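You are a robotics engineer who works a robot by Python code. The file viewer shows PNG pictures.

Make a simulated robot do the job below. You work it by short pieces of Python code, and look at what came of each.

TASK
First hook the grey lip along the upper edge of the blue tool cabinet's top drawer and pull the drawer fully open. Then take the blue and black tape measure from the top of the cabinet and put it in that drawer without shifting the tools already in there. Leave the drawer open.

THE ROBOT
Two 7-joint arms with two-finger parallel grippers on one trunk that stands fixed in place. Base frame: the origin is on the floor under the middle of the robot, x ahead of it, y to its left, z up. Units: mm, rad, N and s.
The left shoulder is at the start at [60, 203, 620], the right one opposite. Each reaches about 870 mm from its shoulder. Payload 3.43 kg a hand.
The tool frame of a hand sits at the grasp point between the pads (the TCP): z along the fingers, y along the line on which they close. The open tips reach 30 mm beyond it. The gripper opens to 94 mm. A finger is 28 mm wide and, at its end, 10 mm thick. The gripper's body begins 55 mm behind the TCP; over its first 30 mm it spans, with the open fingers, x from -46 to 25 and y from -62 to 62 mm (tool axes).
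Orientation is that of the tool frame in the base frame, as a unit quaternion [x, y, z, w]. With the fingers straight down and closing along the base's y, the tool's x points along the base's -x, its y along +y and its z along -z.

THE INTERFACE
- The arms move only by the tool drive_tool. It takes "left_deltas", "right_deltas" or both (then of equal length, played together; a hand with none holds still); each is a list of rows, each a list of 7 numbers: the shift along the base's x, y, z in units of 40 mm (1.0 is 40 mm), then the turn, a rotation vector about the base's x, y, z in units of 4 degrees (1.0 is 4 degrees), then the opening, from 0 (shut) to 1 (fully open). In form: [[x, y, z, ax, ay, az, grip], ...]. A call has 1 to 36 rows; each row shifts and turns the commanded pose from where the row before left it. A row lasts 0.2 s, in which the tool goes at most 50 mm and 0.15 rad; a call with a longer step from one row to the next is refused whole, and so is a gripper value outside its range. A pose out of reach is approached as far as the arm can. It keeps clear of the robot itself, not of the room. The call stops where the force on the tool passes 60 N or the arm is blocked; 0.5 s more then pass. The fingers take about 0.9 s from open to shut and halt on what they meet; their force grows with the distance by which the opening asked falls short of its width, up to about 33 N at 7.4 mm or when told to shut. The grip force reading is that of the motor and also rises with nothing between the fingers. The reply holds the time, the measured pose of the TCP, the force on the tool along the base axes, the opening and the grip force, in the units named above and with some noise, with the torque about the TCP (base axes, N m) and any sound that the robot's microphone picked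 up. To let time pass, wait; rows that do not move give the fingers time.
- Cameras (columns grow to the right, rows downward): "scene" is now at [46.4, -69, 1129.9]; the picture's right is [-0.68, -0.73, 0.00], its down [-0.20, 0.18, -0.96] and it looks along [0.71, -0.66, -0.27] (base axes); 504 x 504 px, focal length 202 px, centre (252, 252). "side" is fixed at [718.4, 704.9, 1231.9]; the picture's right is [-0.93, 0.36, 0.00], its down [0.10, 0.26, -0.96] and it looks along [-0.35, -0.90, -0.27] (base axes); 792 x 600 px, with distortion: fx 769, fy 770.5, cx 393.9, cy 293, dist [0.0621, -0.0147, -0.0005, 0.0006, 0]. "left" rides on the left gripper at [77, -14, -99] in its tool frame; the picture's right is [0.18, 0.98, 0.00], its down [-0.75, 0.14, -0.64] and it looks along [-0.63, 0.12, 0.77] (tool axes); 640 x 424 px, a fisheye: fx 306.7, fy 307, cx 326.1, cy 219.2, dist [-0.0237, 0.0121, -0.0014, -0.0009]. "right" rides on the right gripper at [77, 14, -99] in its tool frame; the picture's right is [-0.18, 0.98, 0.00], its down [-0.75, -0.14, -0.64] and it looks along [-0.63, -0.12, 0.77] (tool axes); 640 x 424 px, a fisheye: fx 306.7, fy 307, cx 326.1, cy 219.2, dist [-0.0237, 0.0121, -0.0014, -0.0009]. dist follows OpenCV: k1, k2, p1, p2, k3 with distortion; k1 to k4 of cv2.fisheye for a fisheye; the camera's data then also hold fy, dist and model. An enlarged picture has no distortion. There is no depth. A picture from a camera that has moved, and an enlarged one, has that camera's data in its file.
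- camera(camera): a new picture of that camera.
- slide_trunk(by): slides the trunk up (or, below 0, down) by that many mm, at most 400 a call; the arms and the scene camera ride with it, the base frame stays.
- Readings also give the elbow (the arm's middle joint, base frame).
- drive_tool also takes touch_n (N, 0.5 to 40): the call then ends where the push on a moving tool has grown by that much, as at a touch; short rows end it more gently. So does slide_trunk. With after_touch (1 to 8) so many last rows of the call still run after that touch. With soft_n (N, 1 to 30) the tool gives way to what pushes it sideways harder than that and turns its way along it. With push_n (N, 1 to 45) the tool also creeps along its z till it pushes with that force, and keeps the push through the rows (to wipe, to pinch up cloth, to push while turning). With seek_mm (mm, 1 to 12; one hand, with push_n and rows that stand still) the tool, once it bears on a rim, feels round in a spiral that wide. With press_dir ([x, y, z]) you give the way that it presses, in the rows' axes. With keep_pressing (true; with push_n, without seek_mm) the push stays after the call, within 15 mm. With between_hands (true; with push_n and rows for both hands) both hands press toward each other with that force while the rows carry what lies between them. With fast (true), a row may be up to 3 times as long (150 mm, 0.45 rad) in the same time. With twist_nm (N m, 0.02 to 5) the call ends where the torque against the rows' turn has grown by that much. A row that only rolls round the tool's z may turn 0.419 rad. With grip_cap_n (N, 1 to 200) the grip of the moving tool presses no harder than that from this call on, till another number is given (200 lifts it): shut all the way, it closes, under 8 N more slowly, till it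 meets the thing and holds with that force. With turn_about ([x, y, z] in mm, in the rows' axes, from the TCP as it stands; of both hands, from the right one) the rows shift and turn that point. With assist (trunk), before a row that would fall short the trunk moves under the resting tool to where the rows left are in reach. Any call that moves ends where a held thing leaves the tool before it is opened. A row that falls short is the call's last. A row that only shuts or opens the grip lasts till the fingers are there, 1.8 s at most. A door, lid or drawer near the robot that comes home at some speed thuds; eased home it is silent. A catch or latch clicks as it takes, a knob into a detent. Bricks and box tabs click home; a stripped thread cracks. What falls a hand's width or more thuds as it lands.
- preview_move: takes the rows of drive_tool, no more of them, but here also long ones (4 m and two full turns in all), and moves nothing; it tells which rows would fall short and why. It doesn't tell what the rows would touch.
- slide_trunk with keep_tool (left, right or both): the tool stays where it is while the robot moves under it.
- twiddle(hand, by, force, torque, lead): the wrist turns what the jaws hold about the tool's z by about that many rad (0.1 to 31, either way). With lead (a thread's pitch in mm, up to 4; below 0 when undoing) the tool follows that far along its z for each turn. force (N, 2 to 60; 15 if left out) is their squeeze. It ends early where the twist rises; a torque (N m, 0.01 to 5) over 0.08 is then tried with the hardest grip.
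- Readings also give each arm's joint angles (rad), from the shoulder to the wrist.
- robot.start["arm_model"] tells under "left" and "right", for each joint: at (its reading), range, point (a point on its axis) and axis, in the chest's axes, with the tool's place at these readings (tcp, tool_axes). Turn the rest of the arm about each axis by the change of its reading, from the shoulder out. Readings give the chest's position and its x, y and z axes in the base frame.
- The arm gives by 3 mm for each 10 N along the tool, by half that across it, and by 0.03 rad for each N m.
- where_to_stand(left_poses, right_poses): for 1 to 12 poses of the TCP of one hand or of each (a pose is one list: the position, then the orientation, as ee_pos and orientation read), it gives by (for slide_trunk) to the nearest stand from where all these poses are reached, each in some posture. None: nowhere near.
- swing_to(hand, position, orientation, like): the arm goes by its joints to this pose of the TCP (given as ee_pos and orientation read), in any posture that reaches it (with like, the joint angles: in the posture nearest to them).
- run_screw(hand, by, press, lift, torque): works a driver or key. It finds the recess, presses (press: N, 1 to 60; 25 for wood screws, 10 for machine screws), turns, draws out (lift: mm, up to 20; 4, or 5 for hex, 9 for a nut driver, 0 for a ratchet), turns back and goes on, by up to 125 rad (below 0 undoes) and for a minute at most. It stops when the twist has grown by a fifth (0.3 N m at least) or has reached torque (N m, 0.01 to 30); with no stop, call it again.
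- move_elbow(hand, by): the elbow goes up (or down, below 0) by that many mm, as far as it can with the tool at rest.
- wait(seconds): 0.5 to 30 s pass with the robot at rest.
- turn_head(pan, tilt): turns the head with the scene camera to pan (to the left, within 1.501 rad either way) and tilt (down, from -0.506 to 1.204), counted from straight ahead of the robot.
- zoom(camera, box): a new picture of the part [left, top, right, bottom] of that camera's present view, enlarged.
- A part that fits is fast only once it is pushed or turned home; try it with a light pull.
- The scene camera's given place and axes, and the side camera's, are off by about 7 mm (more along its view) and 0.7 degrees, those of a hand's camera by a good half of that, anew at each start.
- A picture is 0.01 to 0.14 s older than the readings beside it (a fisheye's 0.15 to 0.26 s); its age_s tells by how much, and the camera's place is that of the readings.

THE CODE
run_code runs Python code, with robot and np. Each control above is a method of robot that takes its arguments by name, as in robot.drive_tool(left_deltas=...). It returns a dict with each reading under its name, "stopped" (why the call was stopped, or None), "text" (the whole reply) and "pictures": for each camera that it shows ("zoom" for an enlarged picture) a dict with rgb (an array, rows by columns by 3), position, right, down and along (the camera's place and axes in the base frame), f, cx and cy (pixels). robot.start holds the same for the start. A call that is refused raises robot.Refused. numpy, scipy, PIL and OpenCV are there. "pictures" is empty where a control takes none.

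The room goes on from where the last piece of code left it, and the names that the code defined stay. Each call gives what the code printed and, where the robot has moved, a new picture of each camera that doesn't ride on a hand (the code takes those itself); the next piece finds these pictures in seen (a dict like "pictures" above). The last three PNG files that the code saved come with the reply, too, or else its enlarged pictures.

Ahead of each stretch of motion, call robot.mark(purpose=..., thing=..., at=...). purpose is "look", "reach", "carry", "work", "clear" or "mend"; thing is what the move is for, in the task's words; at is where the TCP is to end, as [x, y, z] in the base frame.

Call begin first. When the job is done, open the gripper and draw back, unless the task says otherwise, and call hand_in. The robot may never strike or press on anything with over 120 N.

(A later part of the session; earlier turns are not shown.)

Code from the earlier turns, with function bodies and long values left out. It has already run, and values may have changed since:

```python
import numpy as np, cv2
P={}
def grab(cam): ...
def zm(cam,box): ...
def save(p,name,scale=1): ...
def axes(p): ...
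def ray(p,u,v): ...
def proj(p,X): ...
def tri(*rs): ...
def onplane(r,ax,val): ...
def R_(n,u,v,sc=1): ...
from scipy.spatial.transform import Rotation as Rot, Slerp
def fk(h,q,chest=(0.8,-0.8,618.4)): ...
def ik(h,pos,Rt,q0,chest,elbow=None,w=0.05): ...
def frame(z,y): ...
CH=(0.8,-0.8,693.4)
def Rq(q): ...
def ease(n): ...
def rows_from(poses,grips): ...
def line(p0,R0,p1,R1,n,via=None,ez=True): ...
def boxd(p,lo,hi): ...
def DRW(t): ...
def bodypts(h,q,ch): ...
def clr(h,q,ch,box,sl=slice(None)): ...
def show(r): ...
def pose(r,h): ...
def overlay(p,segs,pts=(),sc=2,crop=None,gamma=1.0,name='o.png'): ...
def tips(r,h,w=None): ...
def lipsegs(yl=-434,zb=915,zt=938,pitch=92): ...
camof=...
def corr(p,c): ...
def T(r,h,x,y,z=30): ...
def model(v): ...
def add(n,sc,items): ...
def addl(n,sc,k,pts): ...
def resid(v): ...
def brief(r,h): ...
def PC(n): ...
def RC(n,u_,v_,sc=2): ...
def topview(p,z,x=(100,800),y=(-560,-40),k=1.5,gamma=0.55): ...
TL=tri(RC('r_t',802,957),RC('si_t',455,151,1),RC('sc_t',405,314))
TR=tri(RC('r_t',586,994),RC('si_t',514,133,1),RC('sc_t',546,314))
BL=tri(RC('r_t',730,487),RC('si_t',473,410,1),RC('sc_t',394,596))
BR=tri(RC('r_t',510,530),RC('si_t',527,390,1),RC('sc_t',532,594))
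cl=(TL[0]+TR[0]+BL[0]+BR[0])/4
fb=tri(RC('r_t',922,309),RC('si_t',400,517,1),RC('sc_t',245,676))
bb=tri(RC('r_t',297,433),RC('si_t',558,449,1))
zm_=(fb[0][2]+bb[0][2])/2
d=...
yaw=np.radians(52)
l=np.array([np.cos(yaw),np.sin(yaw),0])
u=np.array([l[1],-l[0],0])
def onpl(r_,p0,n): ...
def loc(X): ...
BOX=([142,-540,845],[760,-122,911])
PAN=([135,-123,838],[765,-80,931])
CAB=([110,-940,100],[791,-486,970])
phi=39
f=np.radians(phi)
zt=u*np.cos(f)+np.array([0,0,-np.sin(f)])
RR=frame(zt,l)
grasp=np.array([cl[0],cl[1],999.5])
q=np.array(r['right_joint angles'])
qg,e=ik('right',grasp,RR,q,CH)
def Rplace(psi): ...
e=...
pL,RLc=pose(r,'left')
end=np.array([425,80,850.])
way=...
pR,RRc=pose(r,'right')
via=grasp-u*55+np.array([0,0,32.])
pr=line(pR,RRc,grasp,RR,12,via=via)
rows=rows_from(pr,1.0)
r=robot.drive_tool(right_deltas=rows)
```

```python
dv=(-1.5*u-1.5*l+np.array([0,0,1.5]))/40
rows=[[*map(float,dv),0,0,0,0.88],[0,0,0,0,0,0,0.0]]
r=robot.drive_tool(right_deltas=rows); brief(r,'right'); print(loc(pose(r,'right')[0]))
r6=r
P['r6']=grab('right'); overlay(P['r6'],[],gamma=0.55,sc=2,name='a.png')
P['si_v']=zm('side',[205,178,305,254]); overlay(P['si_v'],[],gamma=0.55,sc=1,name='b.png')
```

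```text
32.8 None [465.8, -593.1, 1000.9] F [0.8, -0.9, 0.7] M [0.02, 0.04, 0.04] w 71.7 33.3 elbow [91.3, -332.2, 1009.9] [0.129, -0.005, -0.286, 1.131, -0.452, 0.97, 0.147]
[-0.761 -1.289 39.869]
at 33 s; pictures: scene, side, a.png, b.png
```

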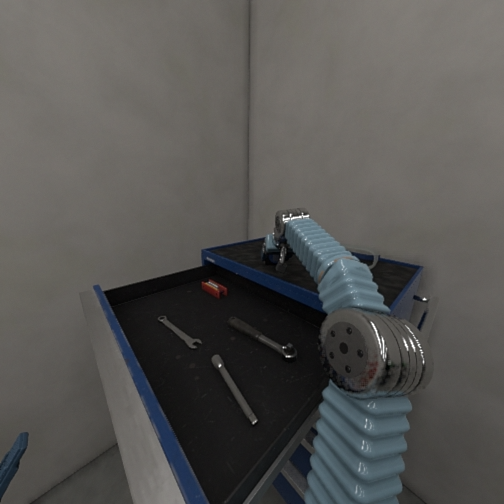

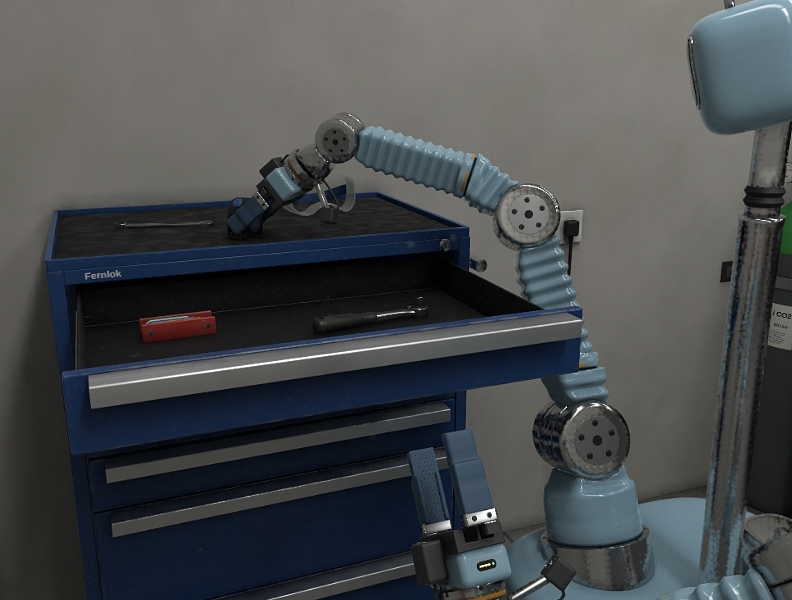

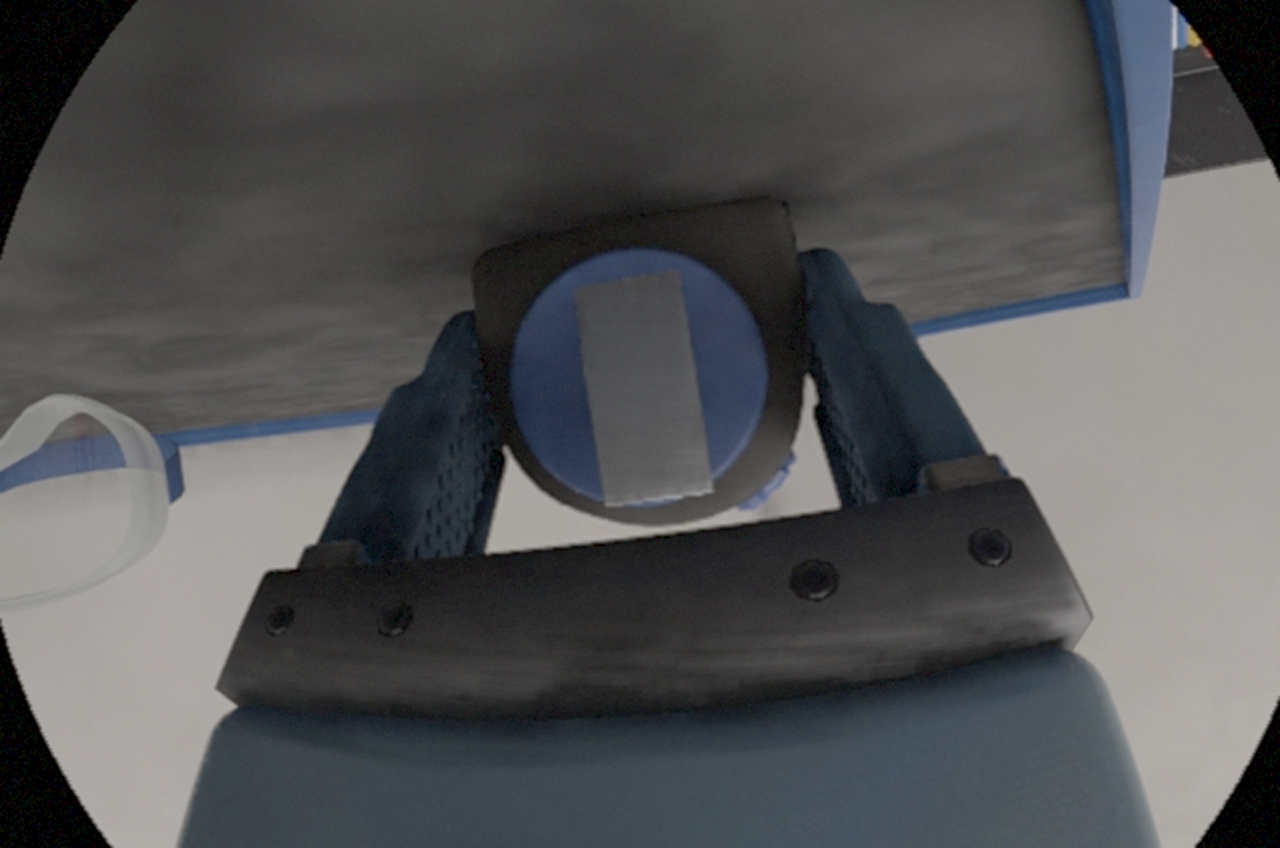

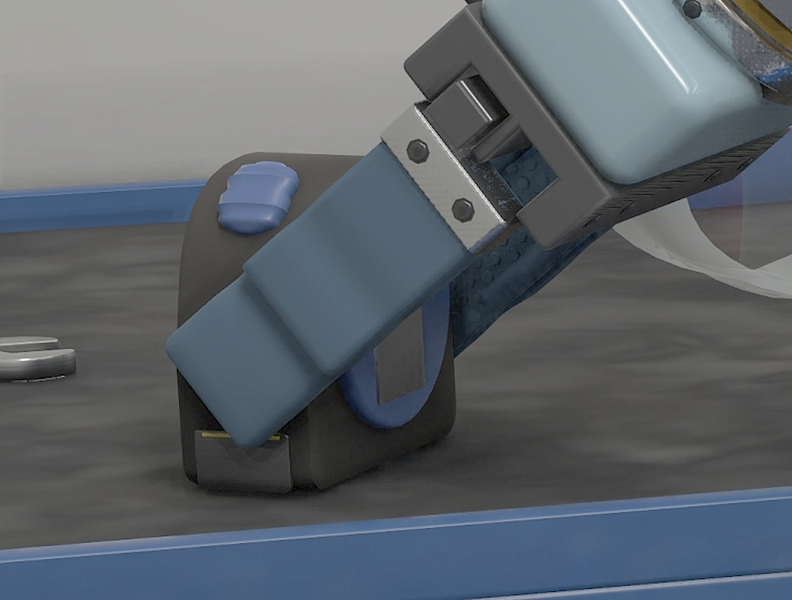

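```python
from scipy.interpolate import CubicSpline
pG,RG=pose(r,'right')
tape_t=np.array([RG.T@(np.array([cl[0],cl[1],zm_])+a*l+b*u+np.array([0,0,c])-pG) for a in (-36,36) for b in (0,38) for c in (0,70)])
def Rof(psi,ph,roll):
    a=np.radians(psi);h=np.array([np.cos(a),np.sin(a),0]);g=np.radians(ph)
    return frame(h*np.cos(g)+np.array([0,0,-np.sin(g)]),[-h[1],h[0],0])@Rot.from_rotvec([0,0,np.radians(roll)]).as_matrix()
print(np.degrees(Rot.from_matrix(Rof(-38,39,0)@RG.T).as_rotvec()), np.degrees(Rot.from_matrix(Rof(-20,51,-180)@Rplace(-20).T).as_rotvec()))
over=np.array([503,-343,925.])
N=34
kt=[0,0.13,0.36,0.6,0.82,1]
kp=np.array([pG,[460,-583,1027],[450,-505,1056],[470,-395,1040],[496,-349,975],over])
cs=CubicSpline(kt,kp,bc_type=((1,np.array([0,0,120.])),(1,np.array([0,0,-120.]))))
wv=np.clip(np.minimum(np.arange(N)-1.5,N-1.5-np.arange(N))/5,0,1); sr=np.r_[0,np.cumsum(wv)]/wv.sum()
dR=Rot.from_matrix(RG@Rof(-38,39,0).T).as_rotvec()
pr=[(cs(i/N),Rot.from_rotvec(dR*(1-sr[i])).as_matrix()@Rof(-38+18*sr[i],39+12*sr[i],-180*sr[i])) for i in range(N+1)]
rows=rows_from(pr,0.0)
A=np.array(rows);print('max step',np.linalg.norm(A[:,:3],axis=1).max()*40,np.radians(np.linalg.norm(A[:,3:6],axis=1).max()*4))
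q=np.array(r['right_joint angles'])
for i,(p,R) in enumerate(pr):
    q,e=ik('right',p,R,q,CH)
    if i%2==0: print(i,p.round(),q.round(2),round(e,1),fk('right',q,CH)[2][3].round(),'arm-drawer',clr('right',q,CH,BOX,slice(0,28)),'hand-cab',clr('right',q,CH,CAB,slice(28,None)),'tape-cab',boxd(p+tape_t@R.T,*CAB).min().round())
print(robot.preview_move(right_deltas=rows)['text'])
```

```text
[-0.034 -0.025 -0.012] [ 0. -0. -0.]
max step 14.611485474369195 0.13051890219764228
0 [ 466. -593. 1001.] [ 0.13 -0.   -0.29  1.14 -0.46  0.96  0.16] 0.0 [  91. -335. 1012.] arm-drawer (15, 6) hand-cab (3, 8) tape-cab 0.0
2 [ 464. -591. 1011.] [ 0.12  0.   -0.28  1.1  -0.46  0.99  0.15] 0.0 [  94. -335. 1012.] arm-drawer (13, 6) hand-cab (14, 8) tape-cab 1.0
4 [ 461. -585. 1024.] [ 0.11  0.   -0.27  1.06 -0.46  1.05  0.1 ] 0.0 [  95. -334. 1012.] arm-drawer (12, 6) hand-cab (25, 7) tape-cab 13.0
6 [ 457. -573. 1036.] [ 0.09 -0.   -0.25  1.03 -0.48  1.1  -0.05] 0.0 [  93. -333. 1013.] arm-drawer (14, 5) hand-cab (31, 7) tape-cab 20.0
8 [ 453. -556. 1045.] [ 0.06 -0.01 -0.22  1.02 -0.5   1.16 -0.27] 0.0 [  89. -331. 1014.] arm-drawer (16, 5) hand-cab (31, 7) tape-cab 23.0
10 [ 451. -534. 1052.] [ 0.03 -0.03 -0.19  1.03 -0.54  1.2  -0.48] 0.0 [  83. -329. 1015.] arm-drawer (20, 5) hand-cab (30, 7) tape-cab 24.0
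12 [ 450. -508. 1056.] [-0.01 -0.05 -0.14  1.06 -0.59  1.25 -0.68] 0.0 [  78. -326. 1017.] arm-drawer (23, 5) hand-cab (29, 7) tape-cab 24.0
14 [ 452. -480. 1057.] [-0.06 -0.06 -0.1   1.09 -0.63  1.28 -0.87] 0.0 [  74. -324. 1018.] arm-drawer (26, 5) hand-cab (37, 7) tape-cab 23.0
16 [ 456. -451. 1056.] [-0.1  -0.07 -0.06  1.12 -0.67  1.31 -1.06] 0.0 [  72. -323. 1018.] arm-drawer (27, 5) hand-cab (49, 7) tape-cab 35.0
18 [ 462. -424. 1051.] [-0.14 -0.07 -0.02  1.16 -0.7   1.33 -1.25] 0.0 [  72. -321. 1019.] arm-drawer (27, 5) hand-cab (62, 7) tape-cab 51.0
20 [ 469. -399. 1042.] [-0.17 -0.06 -0.    1.21 -0.72  1.34 -1.44] 0.0 [  73. -320. 1019.] arm-drawer (26, 5) hand-cab (71, 7) tape-cab 63.0
22 [ 476. -380. 1029.] [-0.19 -0.06  0.01  1.26 -0.72  1.32 -1.65] 0.0 [  75. -319. 1020.] arm-drawer (25, 5) hand-cab (75, 7) tape-cab 70.0
24 [ 484. -365. 1013.] [-0.2  -0.06  0.01  1.31 -0.71  1.29 -1.86] 0.0 [  75. -318. 1020.] arm-drawer (25, 5) hand-cab (77, 7) tape-cab 75.0
26 [ 491. -355.  994.] [-0.2  -0.06 -0.    1.37 -0.7   1.25 -2.09] 0.0 [  76. -319. 1020.] arm-drawer (24, 5) hand-cab (76, 7) tape-cab 79.0
28 [ 496. -349.  974.] [-0.2  -0.06 -0.02  1.43 -0.69  1.2  -2.33] 0.0 [  75. -319. 1019.] arm-drawer (25, 5) hand-cab (74, 7) tape-cab 85.0
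30 [ 500. -345.  953.] [-0.2  -0.06 -0.03  1.5  -0.67  1.15 -2.52] 0.0 [  74. -320. 1019.] arm-drawer (25, 5) hand-cab (73, 7) tape-cab 91.0
32 [ 502. -343.  936.] [-0.2  -0.07 -0.05  1.55 -0.67  1.1  -2.61] 0.0 [  72. -321. 1019.] arm-drawer (27, 5) hand-cab (73, 7) tape-cab 94.0
34 [ 503. -343.  925.] [-0.19 -0.07 -0.05  1.59 -0.68  1.07 -2.61] 0.0 [  70. -322. 1019.] arm-drawer (28, 5) hand-cab (73, 7) tape-cab 95.0
every row is in reach
at 33 s; pictures: scene, side
```

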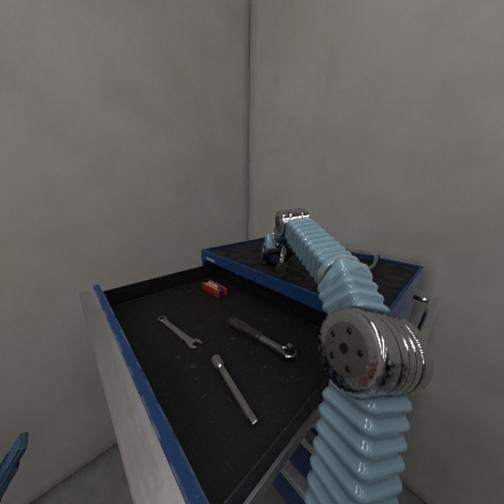

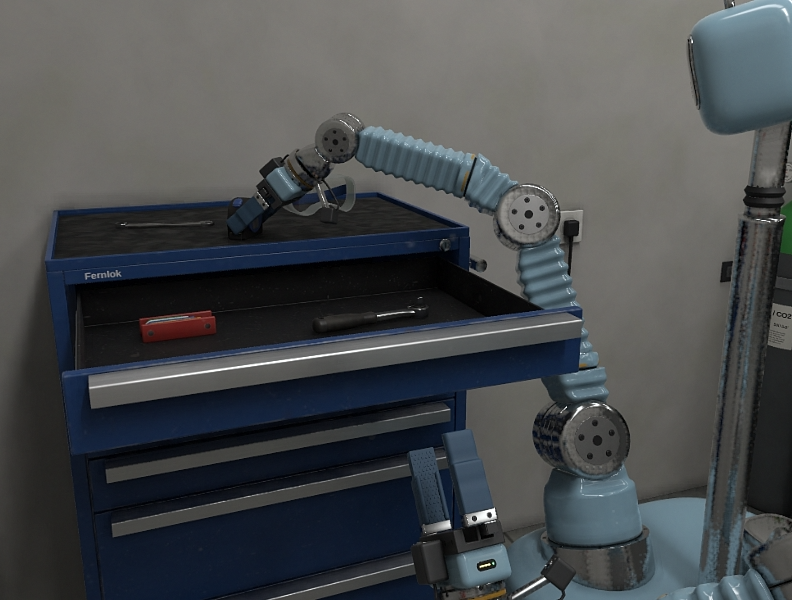

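```python
robot.mark(purpose='carry',thing="blue and black tape measure",at=[503,-343,891])
r=robot.drive_tool(right_deltas=rows); brief(r,'right')
pC,RCc=pose(r,'right'); print('normal now',RCc@RG.T@u); print((pC+tape_t@RCc.T).round(1))
P['r7']=grab('right'); overlay(P['r7'],[],gamma=0.55,sc=2,name='a.png')
P['si_w']=zm('side',[170,200,400,374]); overlay(P['si_w'],[],gamma=0.55,sc=1,name='b.png')
P['sc_w']=zm('scene',[150,240,310,400]); overlay(P['sc_w'],[],gamma=0.55,sc=2,name='c.png')
```

```text
40.6 None [502.9, -344.2, 924.1] F [0.6, -0.3, -2.5] M [-0.01, 0.04, 0.04] w 71.7 33.1 elbow [67.2, -322.6, 1015.4] [-0.182, -0.079, -0.042, 1.583, -0.668, 1.079, -2.621]
normal now [-0.008  0.003 -1.   ]
[[ 552.4 -324.6  922.5]
 [ 486.5 -300.8  923.1]
 [ 552.  -324.5  884.5]
 [ 486.2 -300.7  885.1]
 [ 527.9 -392.3  922.4]
 [ 462.1 -368.5  923.1]
 [ 527.6 -392.2  884.4]
 [ 461.7 -368.4  885.1]]
at 41 s; pictures: scene, side, a.png, b.png, c.png
```

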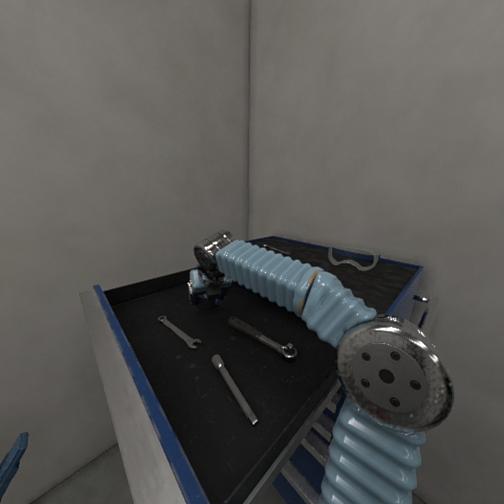

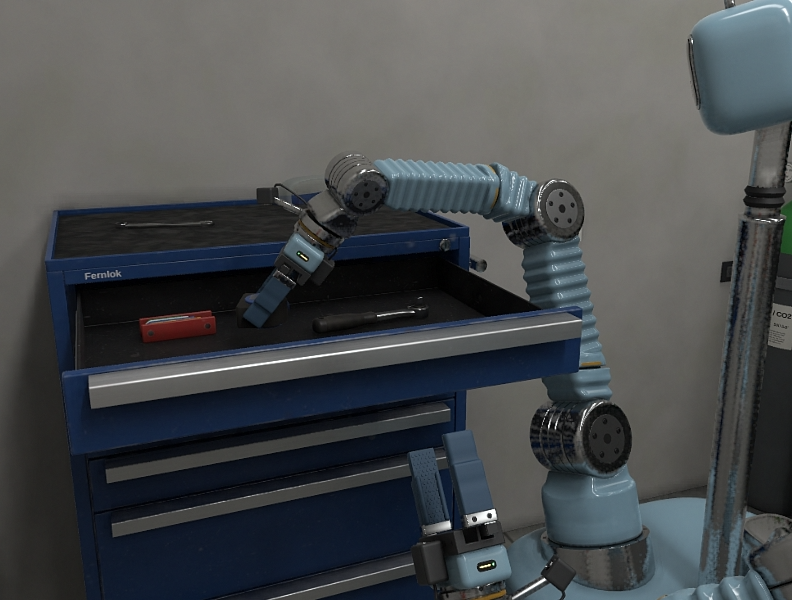

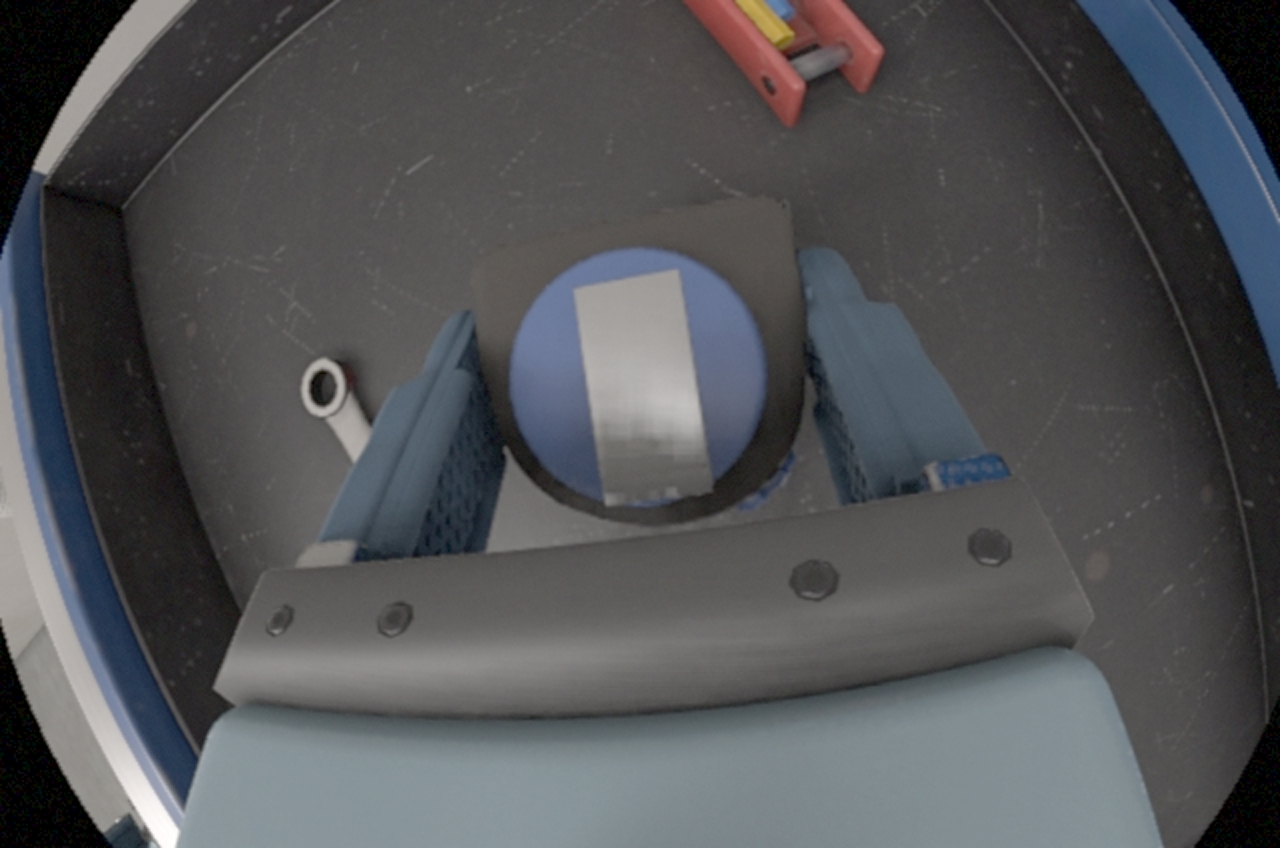

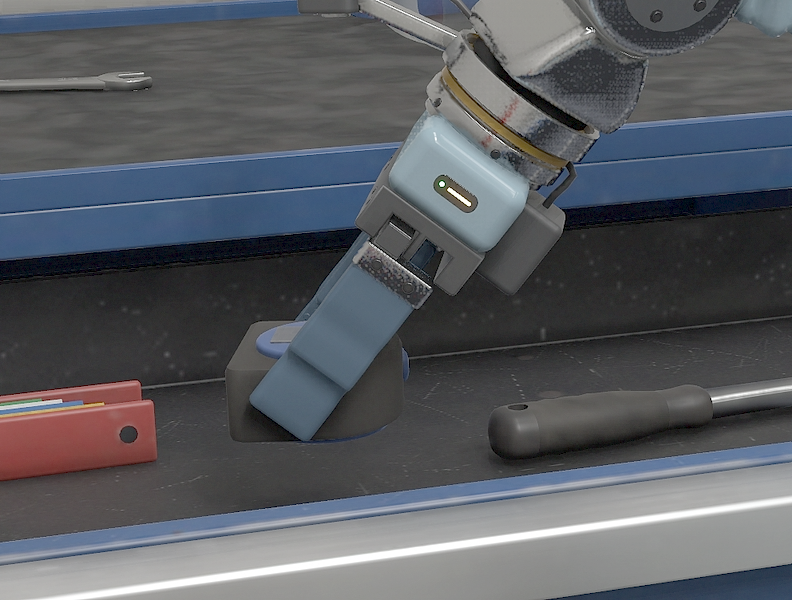

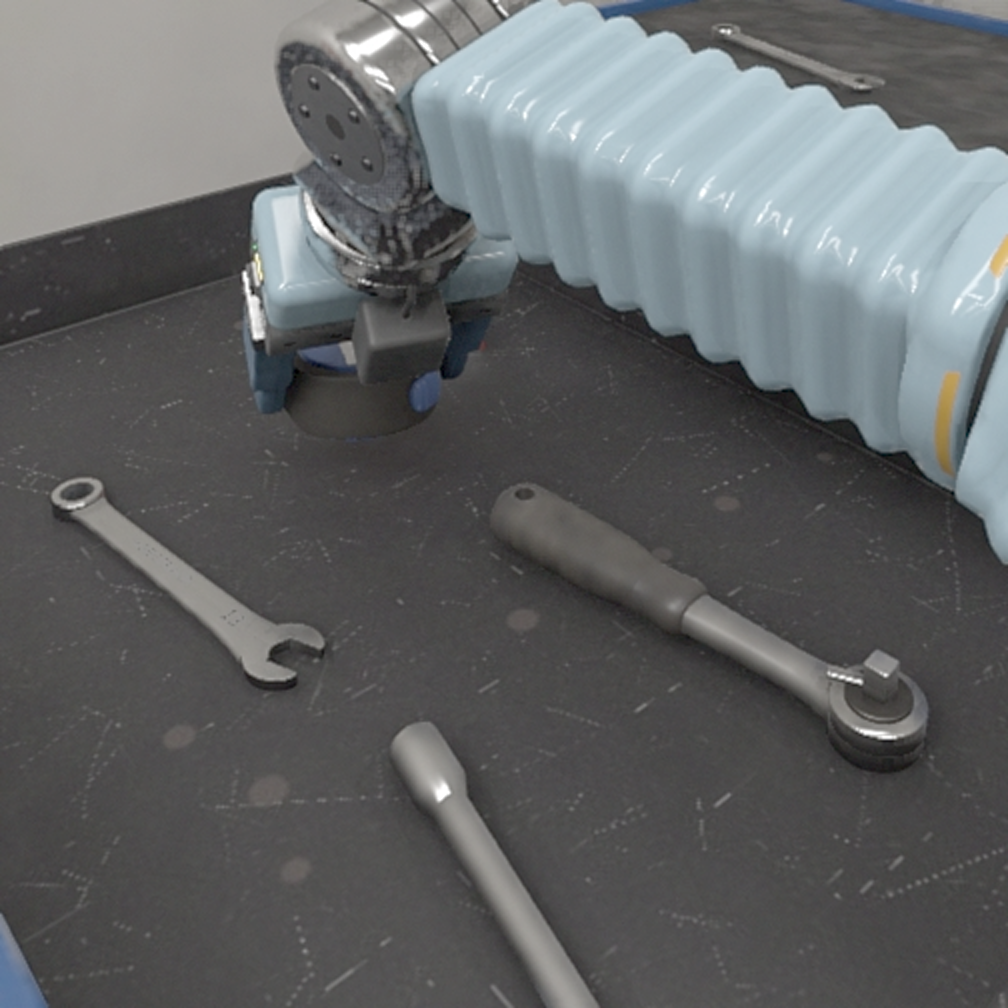

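```python
st=[5,5,5,5,4,3,2,2,2,2,2,2,2]
r=robot.drive_tool(right_deltas=[[0.1/40,0.1/40,-d/40,0,0,0,0.0] for d in st],touch_n=3); brief(r,'right')
P['si_x']=zm('side',[190,265,330,371]); overlay(P['si_x'],[],gamma=0.55,sc=1,name='b.png')
P['sc_x']=zm('scene',[170,270,260,360]); overlay(P['sc_x'],[],gamma=0.5,sc=2,name='c.png')
```

```text
43.9 stopped in row 13 (right hand): the force on the tool changed by as much as was asked; the commanded pose now lies on the row's line, as far along as the tool got [503.3, -342.9, 886.9] F [-0.3, -0.1, -1.5] M [0.02, -0.04, -0.02] w 71.7 33.0 elbow [66.5, -323.3, 1015.8] [-0.162, -0.093, -0.058, 1.707, -0.696, 0.969, -2.569]
at 44 s; pictures: scene, side, b.png, c.png
```

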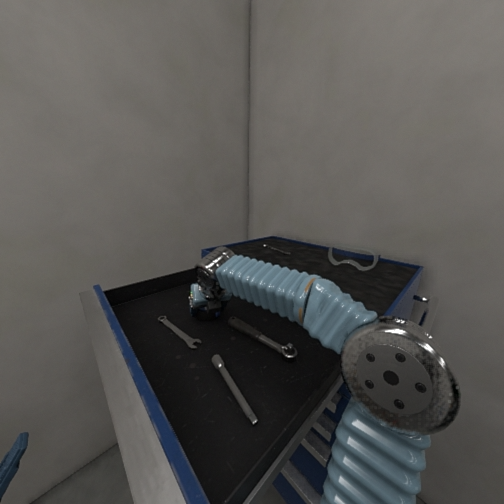

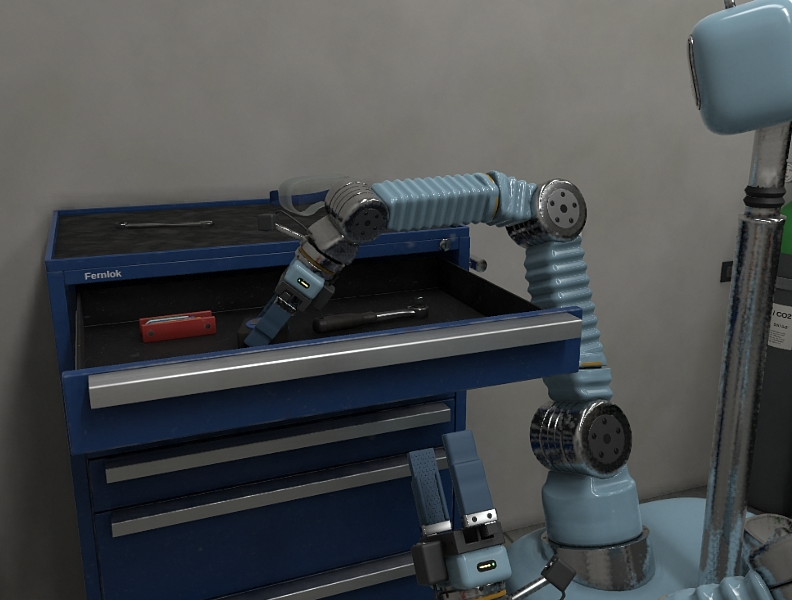

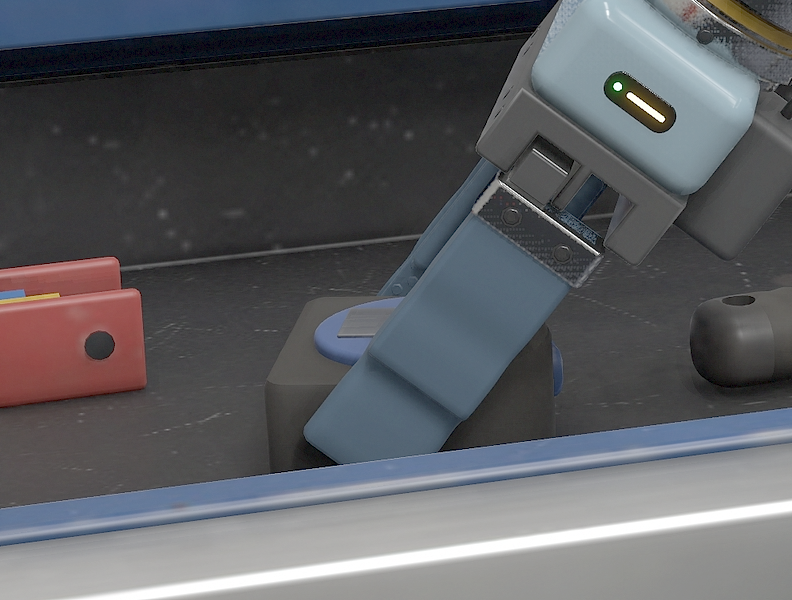

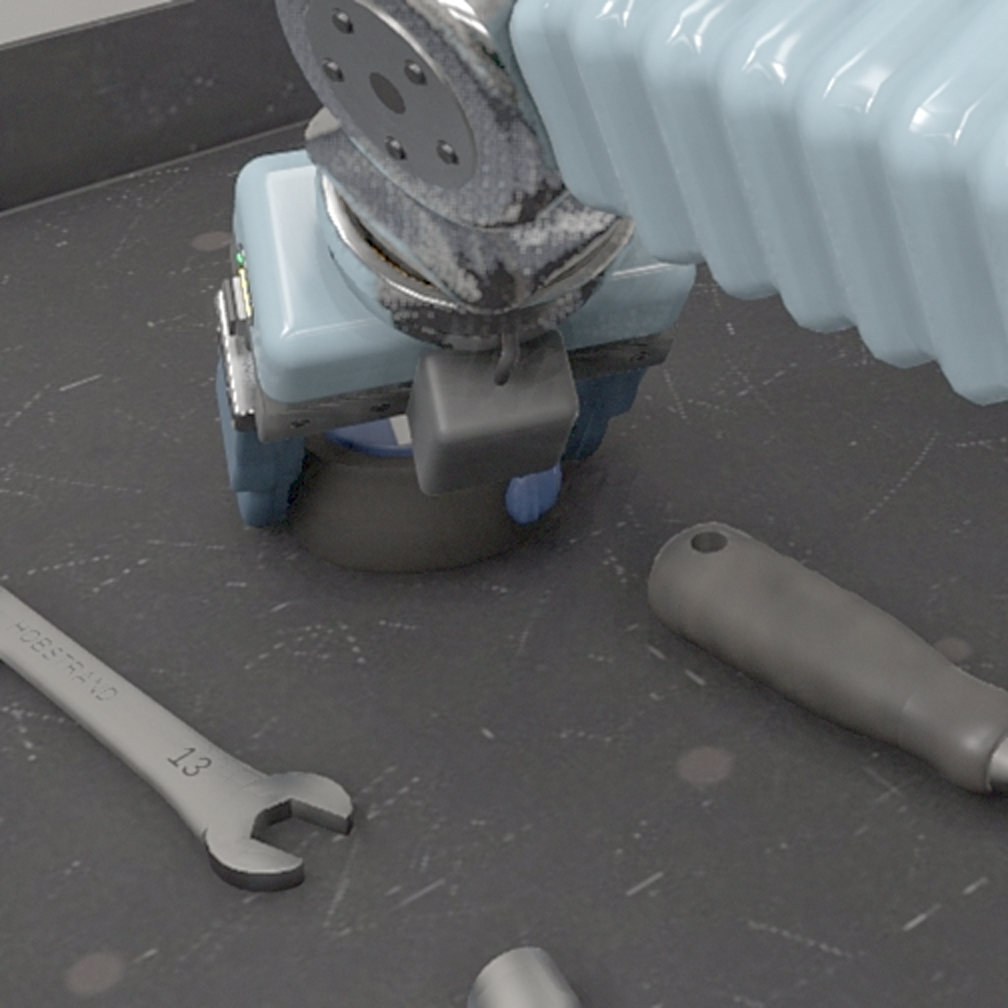

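```python
pC,RCc=pose(r,'right')
end=np.array([425,-314,1030.])
pr=line(pC,RCc,end,RCc,11,via=pC+[-8,3,75])
rows=[[0,0,0,0,0,0,0.95]]+rows_from(pr,0.95)
for i in range(7,len(rows)): rows[i][6]=1.0
print(robot.preview_move(right_deltas=rows)['text'])
robot.mark(purpose='clear',thing="blue and black tape measure",at=end.tolist())
r=robot.drive_tool(right_deltas=rows); show(r)
P['r8']=grab('right'); overlay(P['r8'],[],gamma=0.55,sc=2,name='a.png')
P['sc_y']=zm('scene',[140,250,380,490]); camof['sc_y']='scene'; overlay(P['sc_y'],[],gamma=0.55,sc=2,name='b.png')
P['si_y']=zm('side',[50,230,330,442]); camof['si_y']='side'; overlay(P['si_y'],[],gamma=0.55,sc=2,name='c.png')
```

```text
every row is in reach
time: 47.0
left_ee_pos: [426.0, 81.2, 851.6]
left_orientation: [-0.001, -0.301, 0.954, 0.0]
left_force: [-0.4, -0.2, -0.3]
left_ft_torque: [-0.02, 0.0, 0.0]
left_width: 94.0
left_grasp_force: 0.1
left_joint angles: [0.574, 0.681, 0.684, 2.204, 1.637, 1.759, -1.185]
left_elbow: [272.0, 392.2, 887.9]
right_ee_pos: [426.2, -313.2, 1029.8]
right_orientation: [0.93, -0.163, 0.325, 0.057]
right_force: [-0.3, -0.6, 0.1]
right_ft_torque: [0.0, 0.04, 0.0]
right_width: 93.4
right_grasp_force: 0.1
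right_joint angles: [-0.271, -0.157, 0.113, 1.363, -0.7, 1.463, -2.621]
right_elbow: [40.6, -323.1, 1016.5]
right joints allow a turn about the tool's z of: [5.76, -0.349]
trunk travel left (down, up): [-248.0, 2.0]
chest position: [1.9, -0.2, 692.0]
chest axes: [[1.0, 0.0, -0.0019], [0.0, 1.0, 0.0001], [0.0019, -0.0001, 1.0]]
head pan, tilt: [-0.747, 0.269]
at 47 s; pictures: scene, side, a.png, b.png, c.png
```

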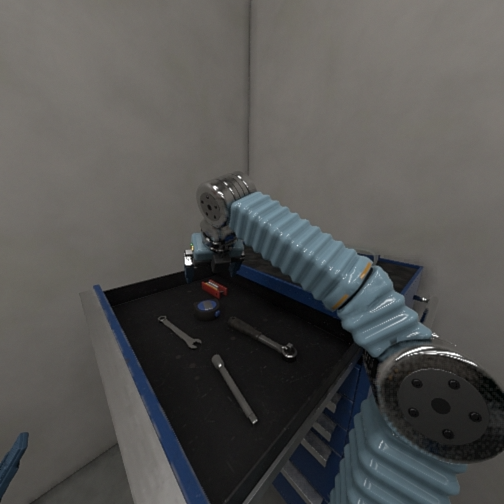

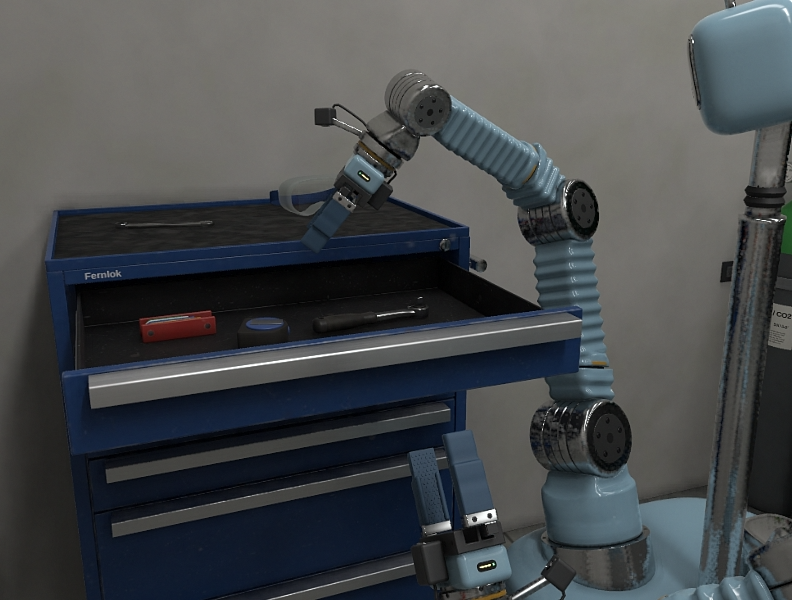

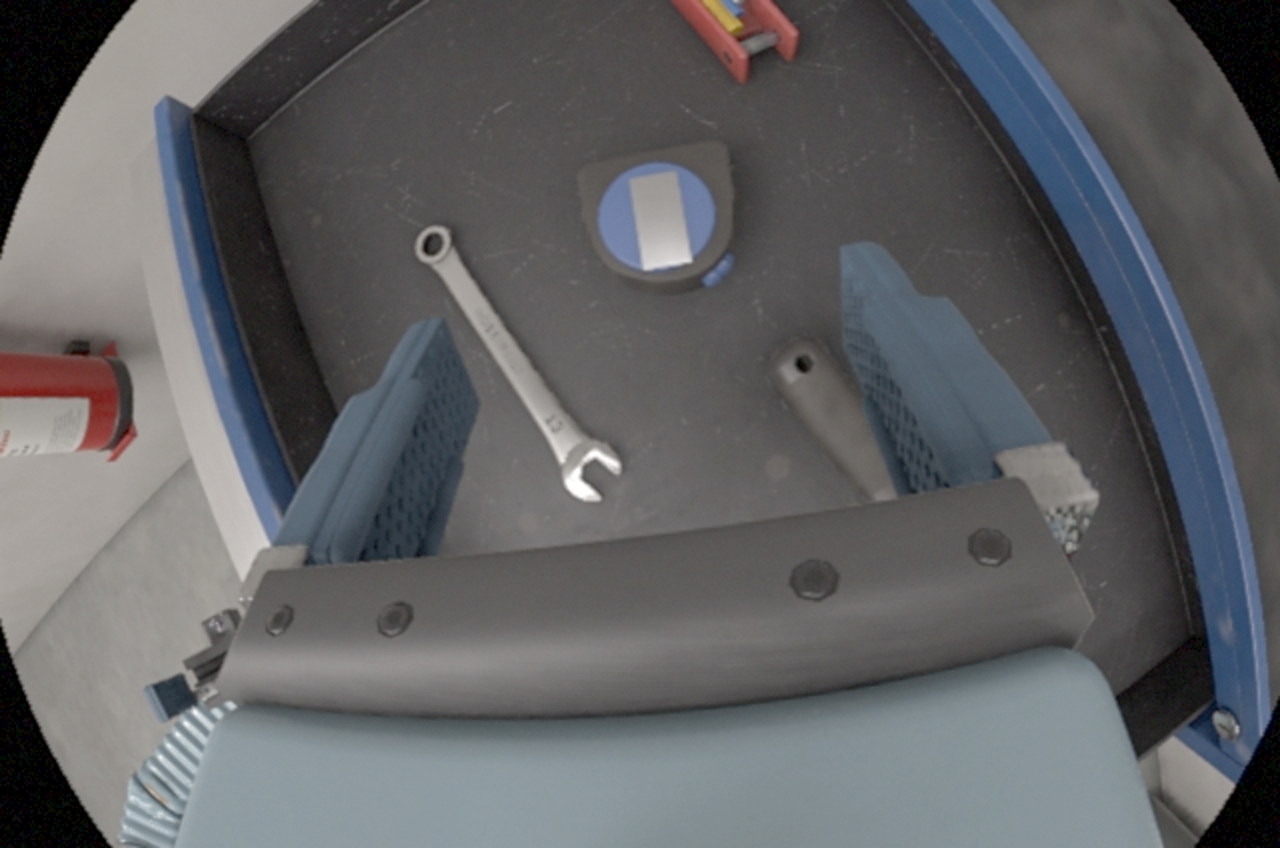

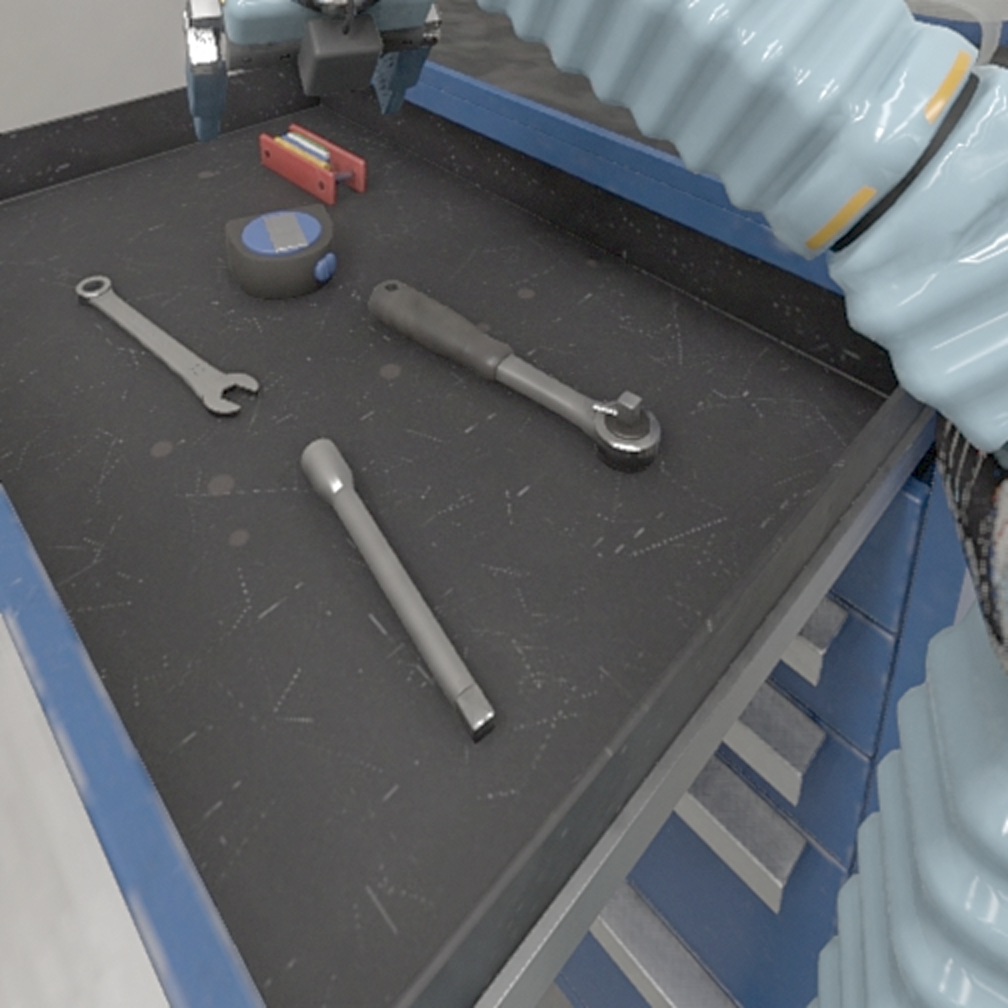

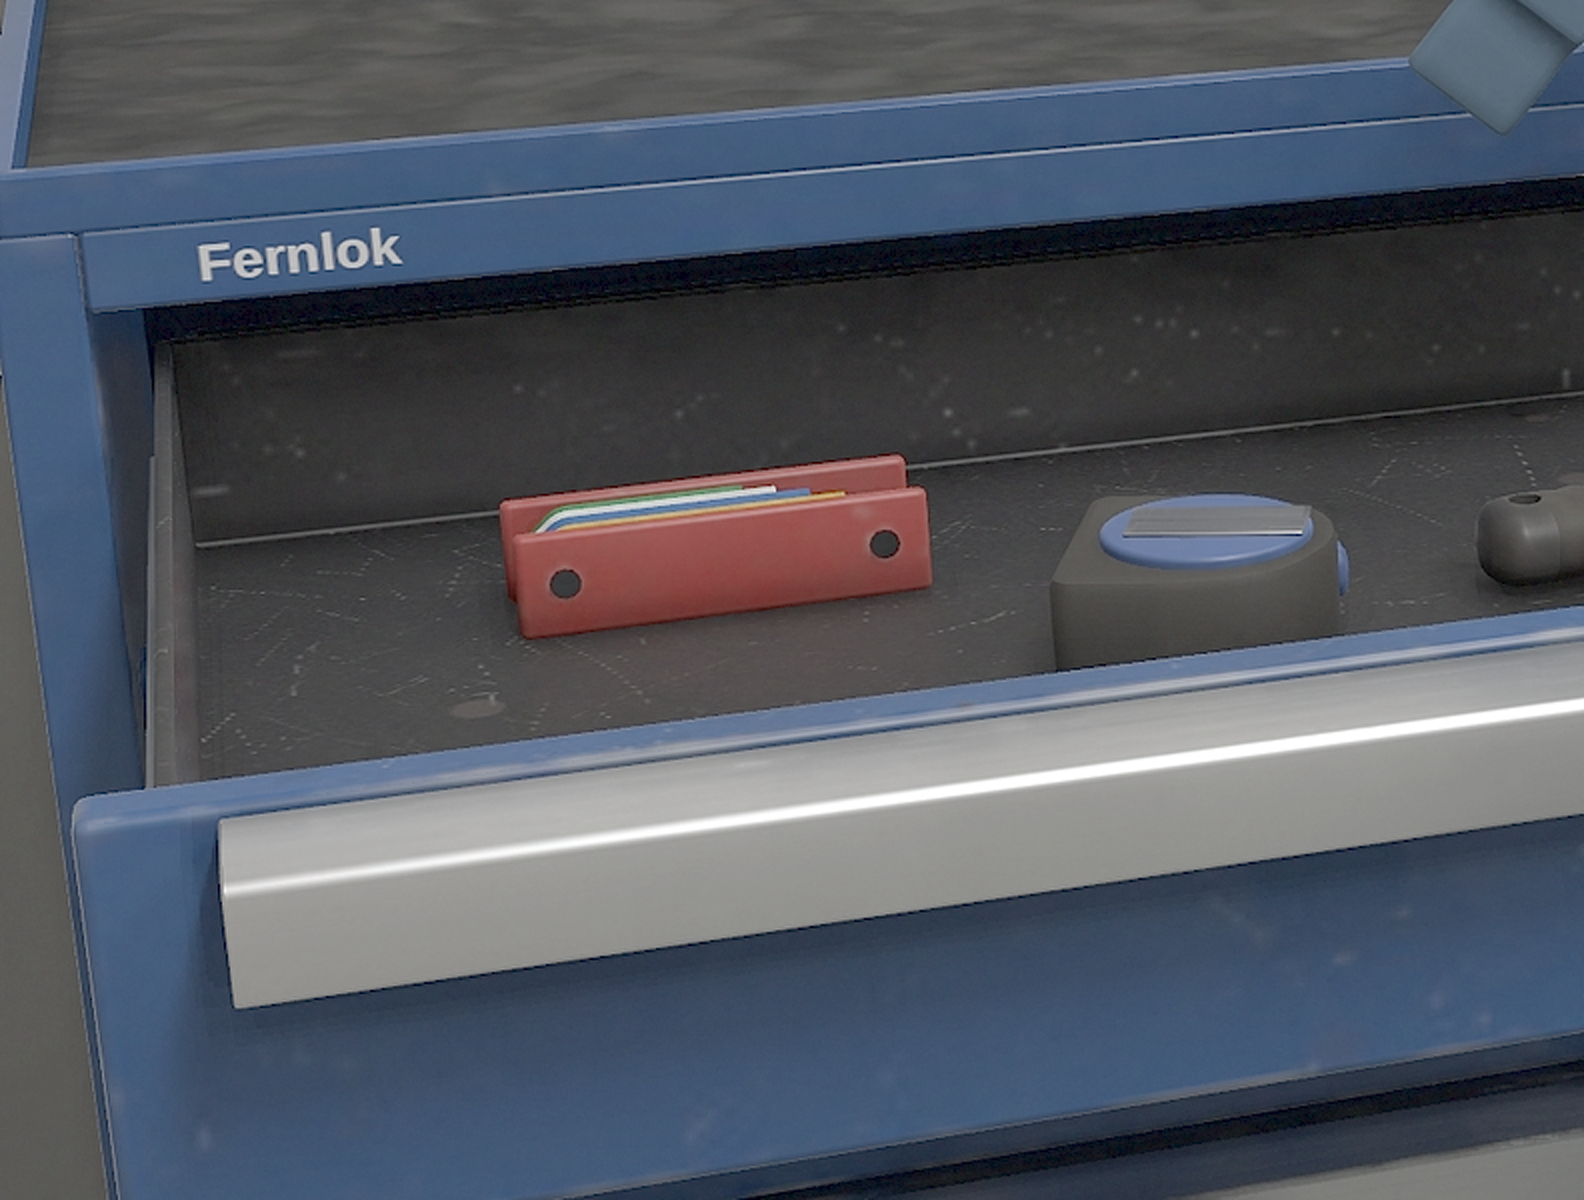

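Request:
hand_in()

```text
Handed in.
```

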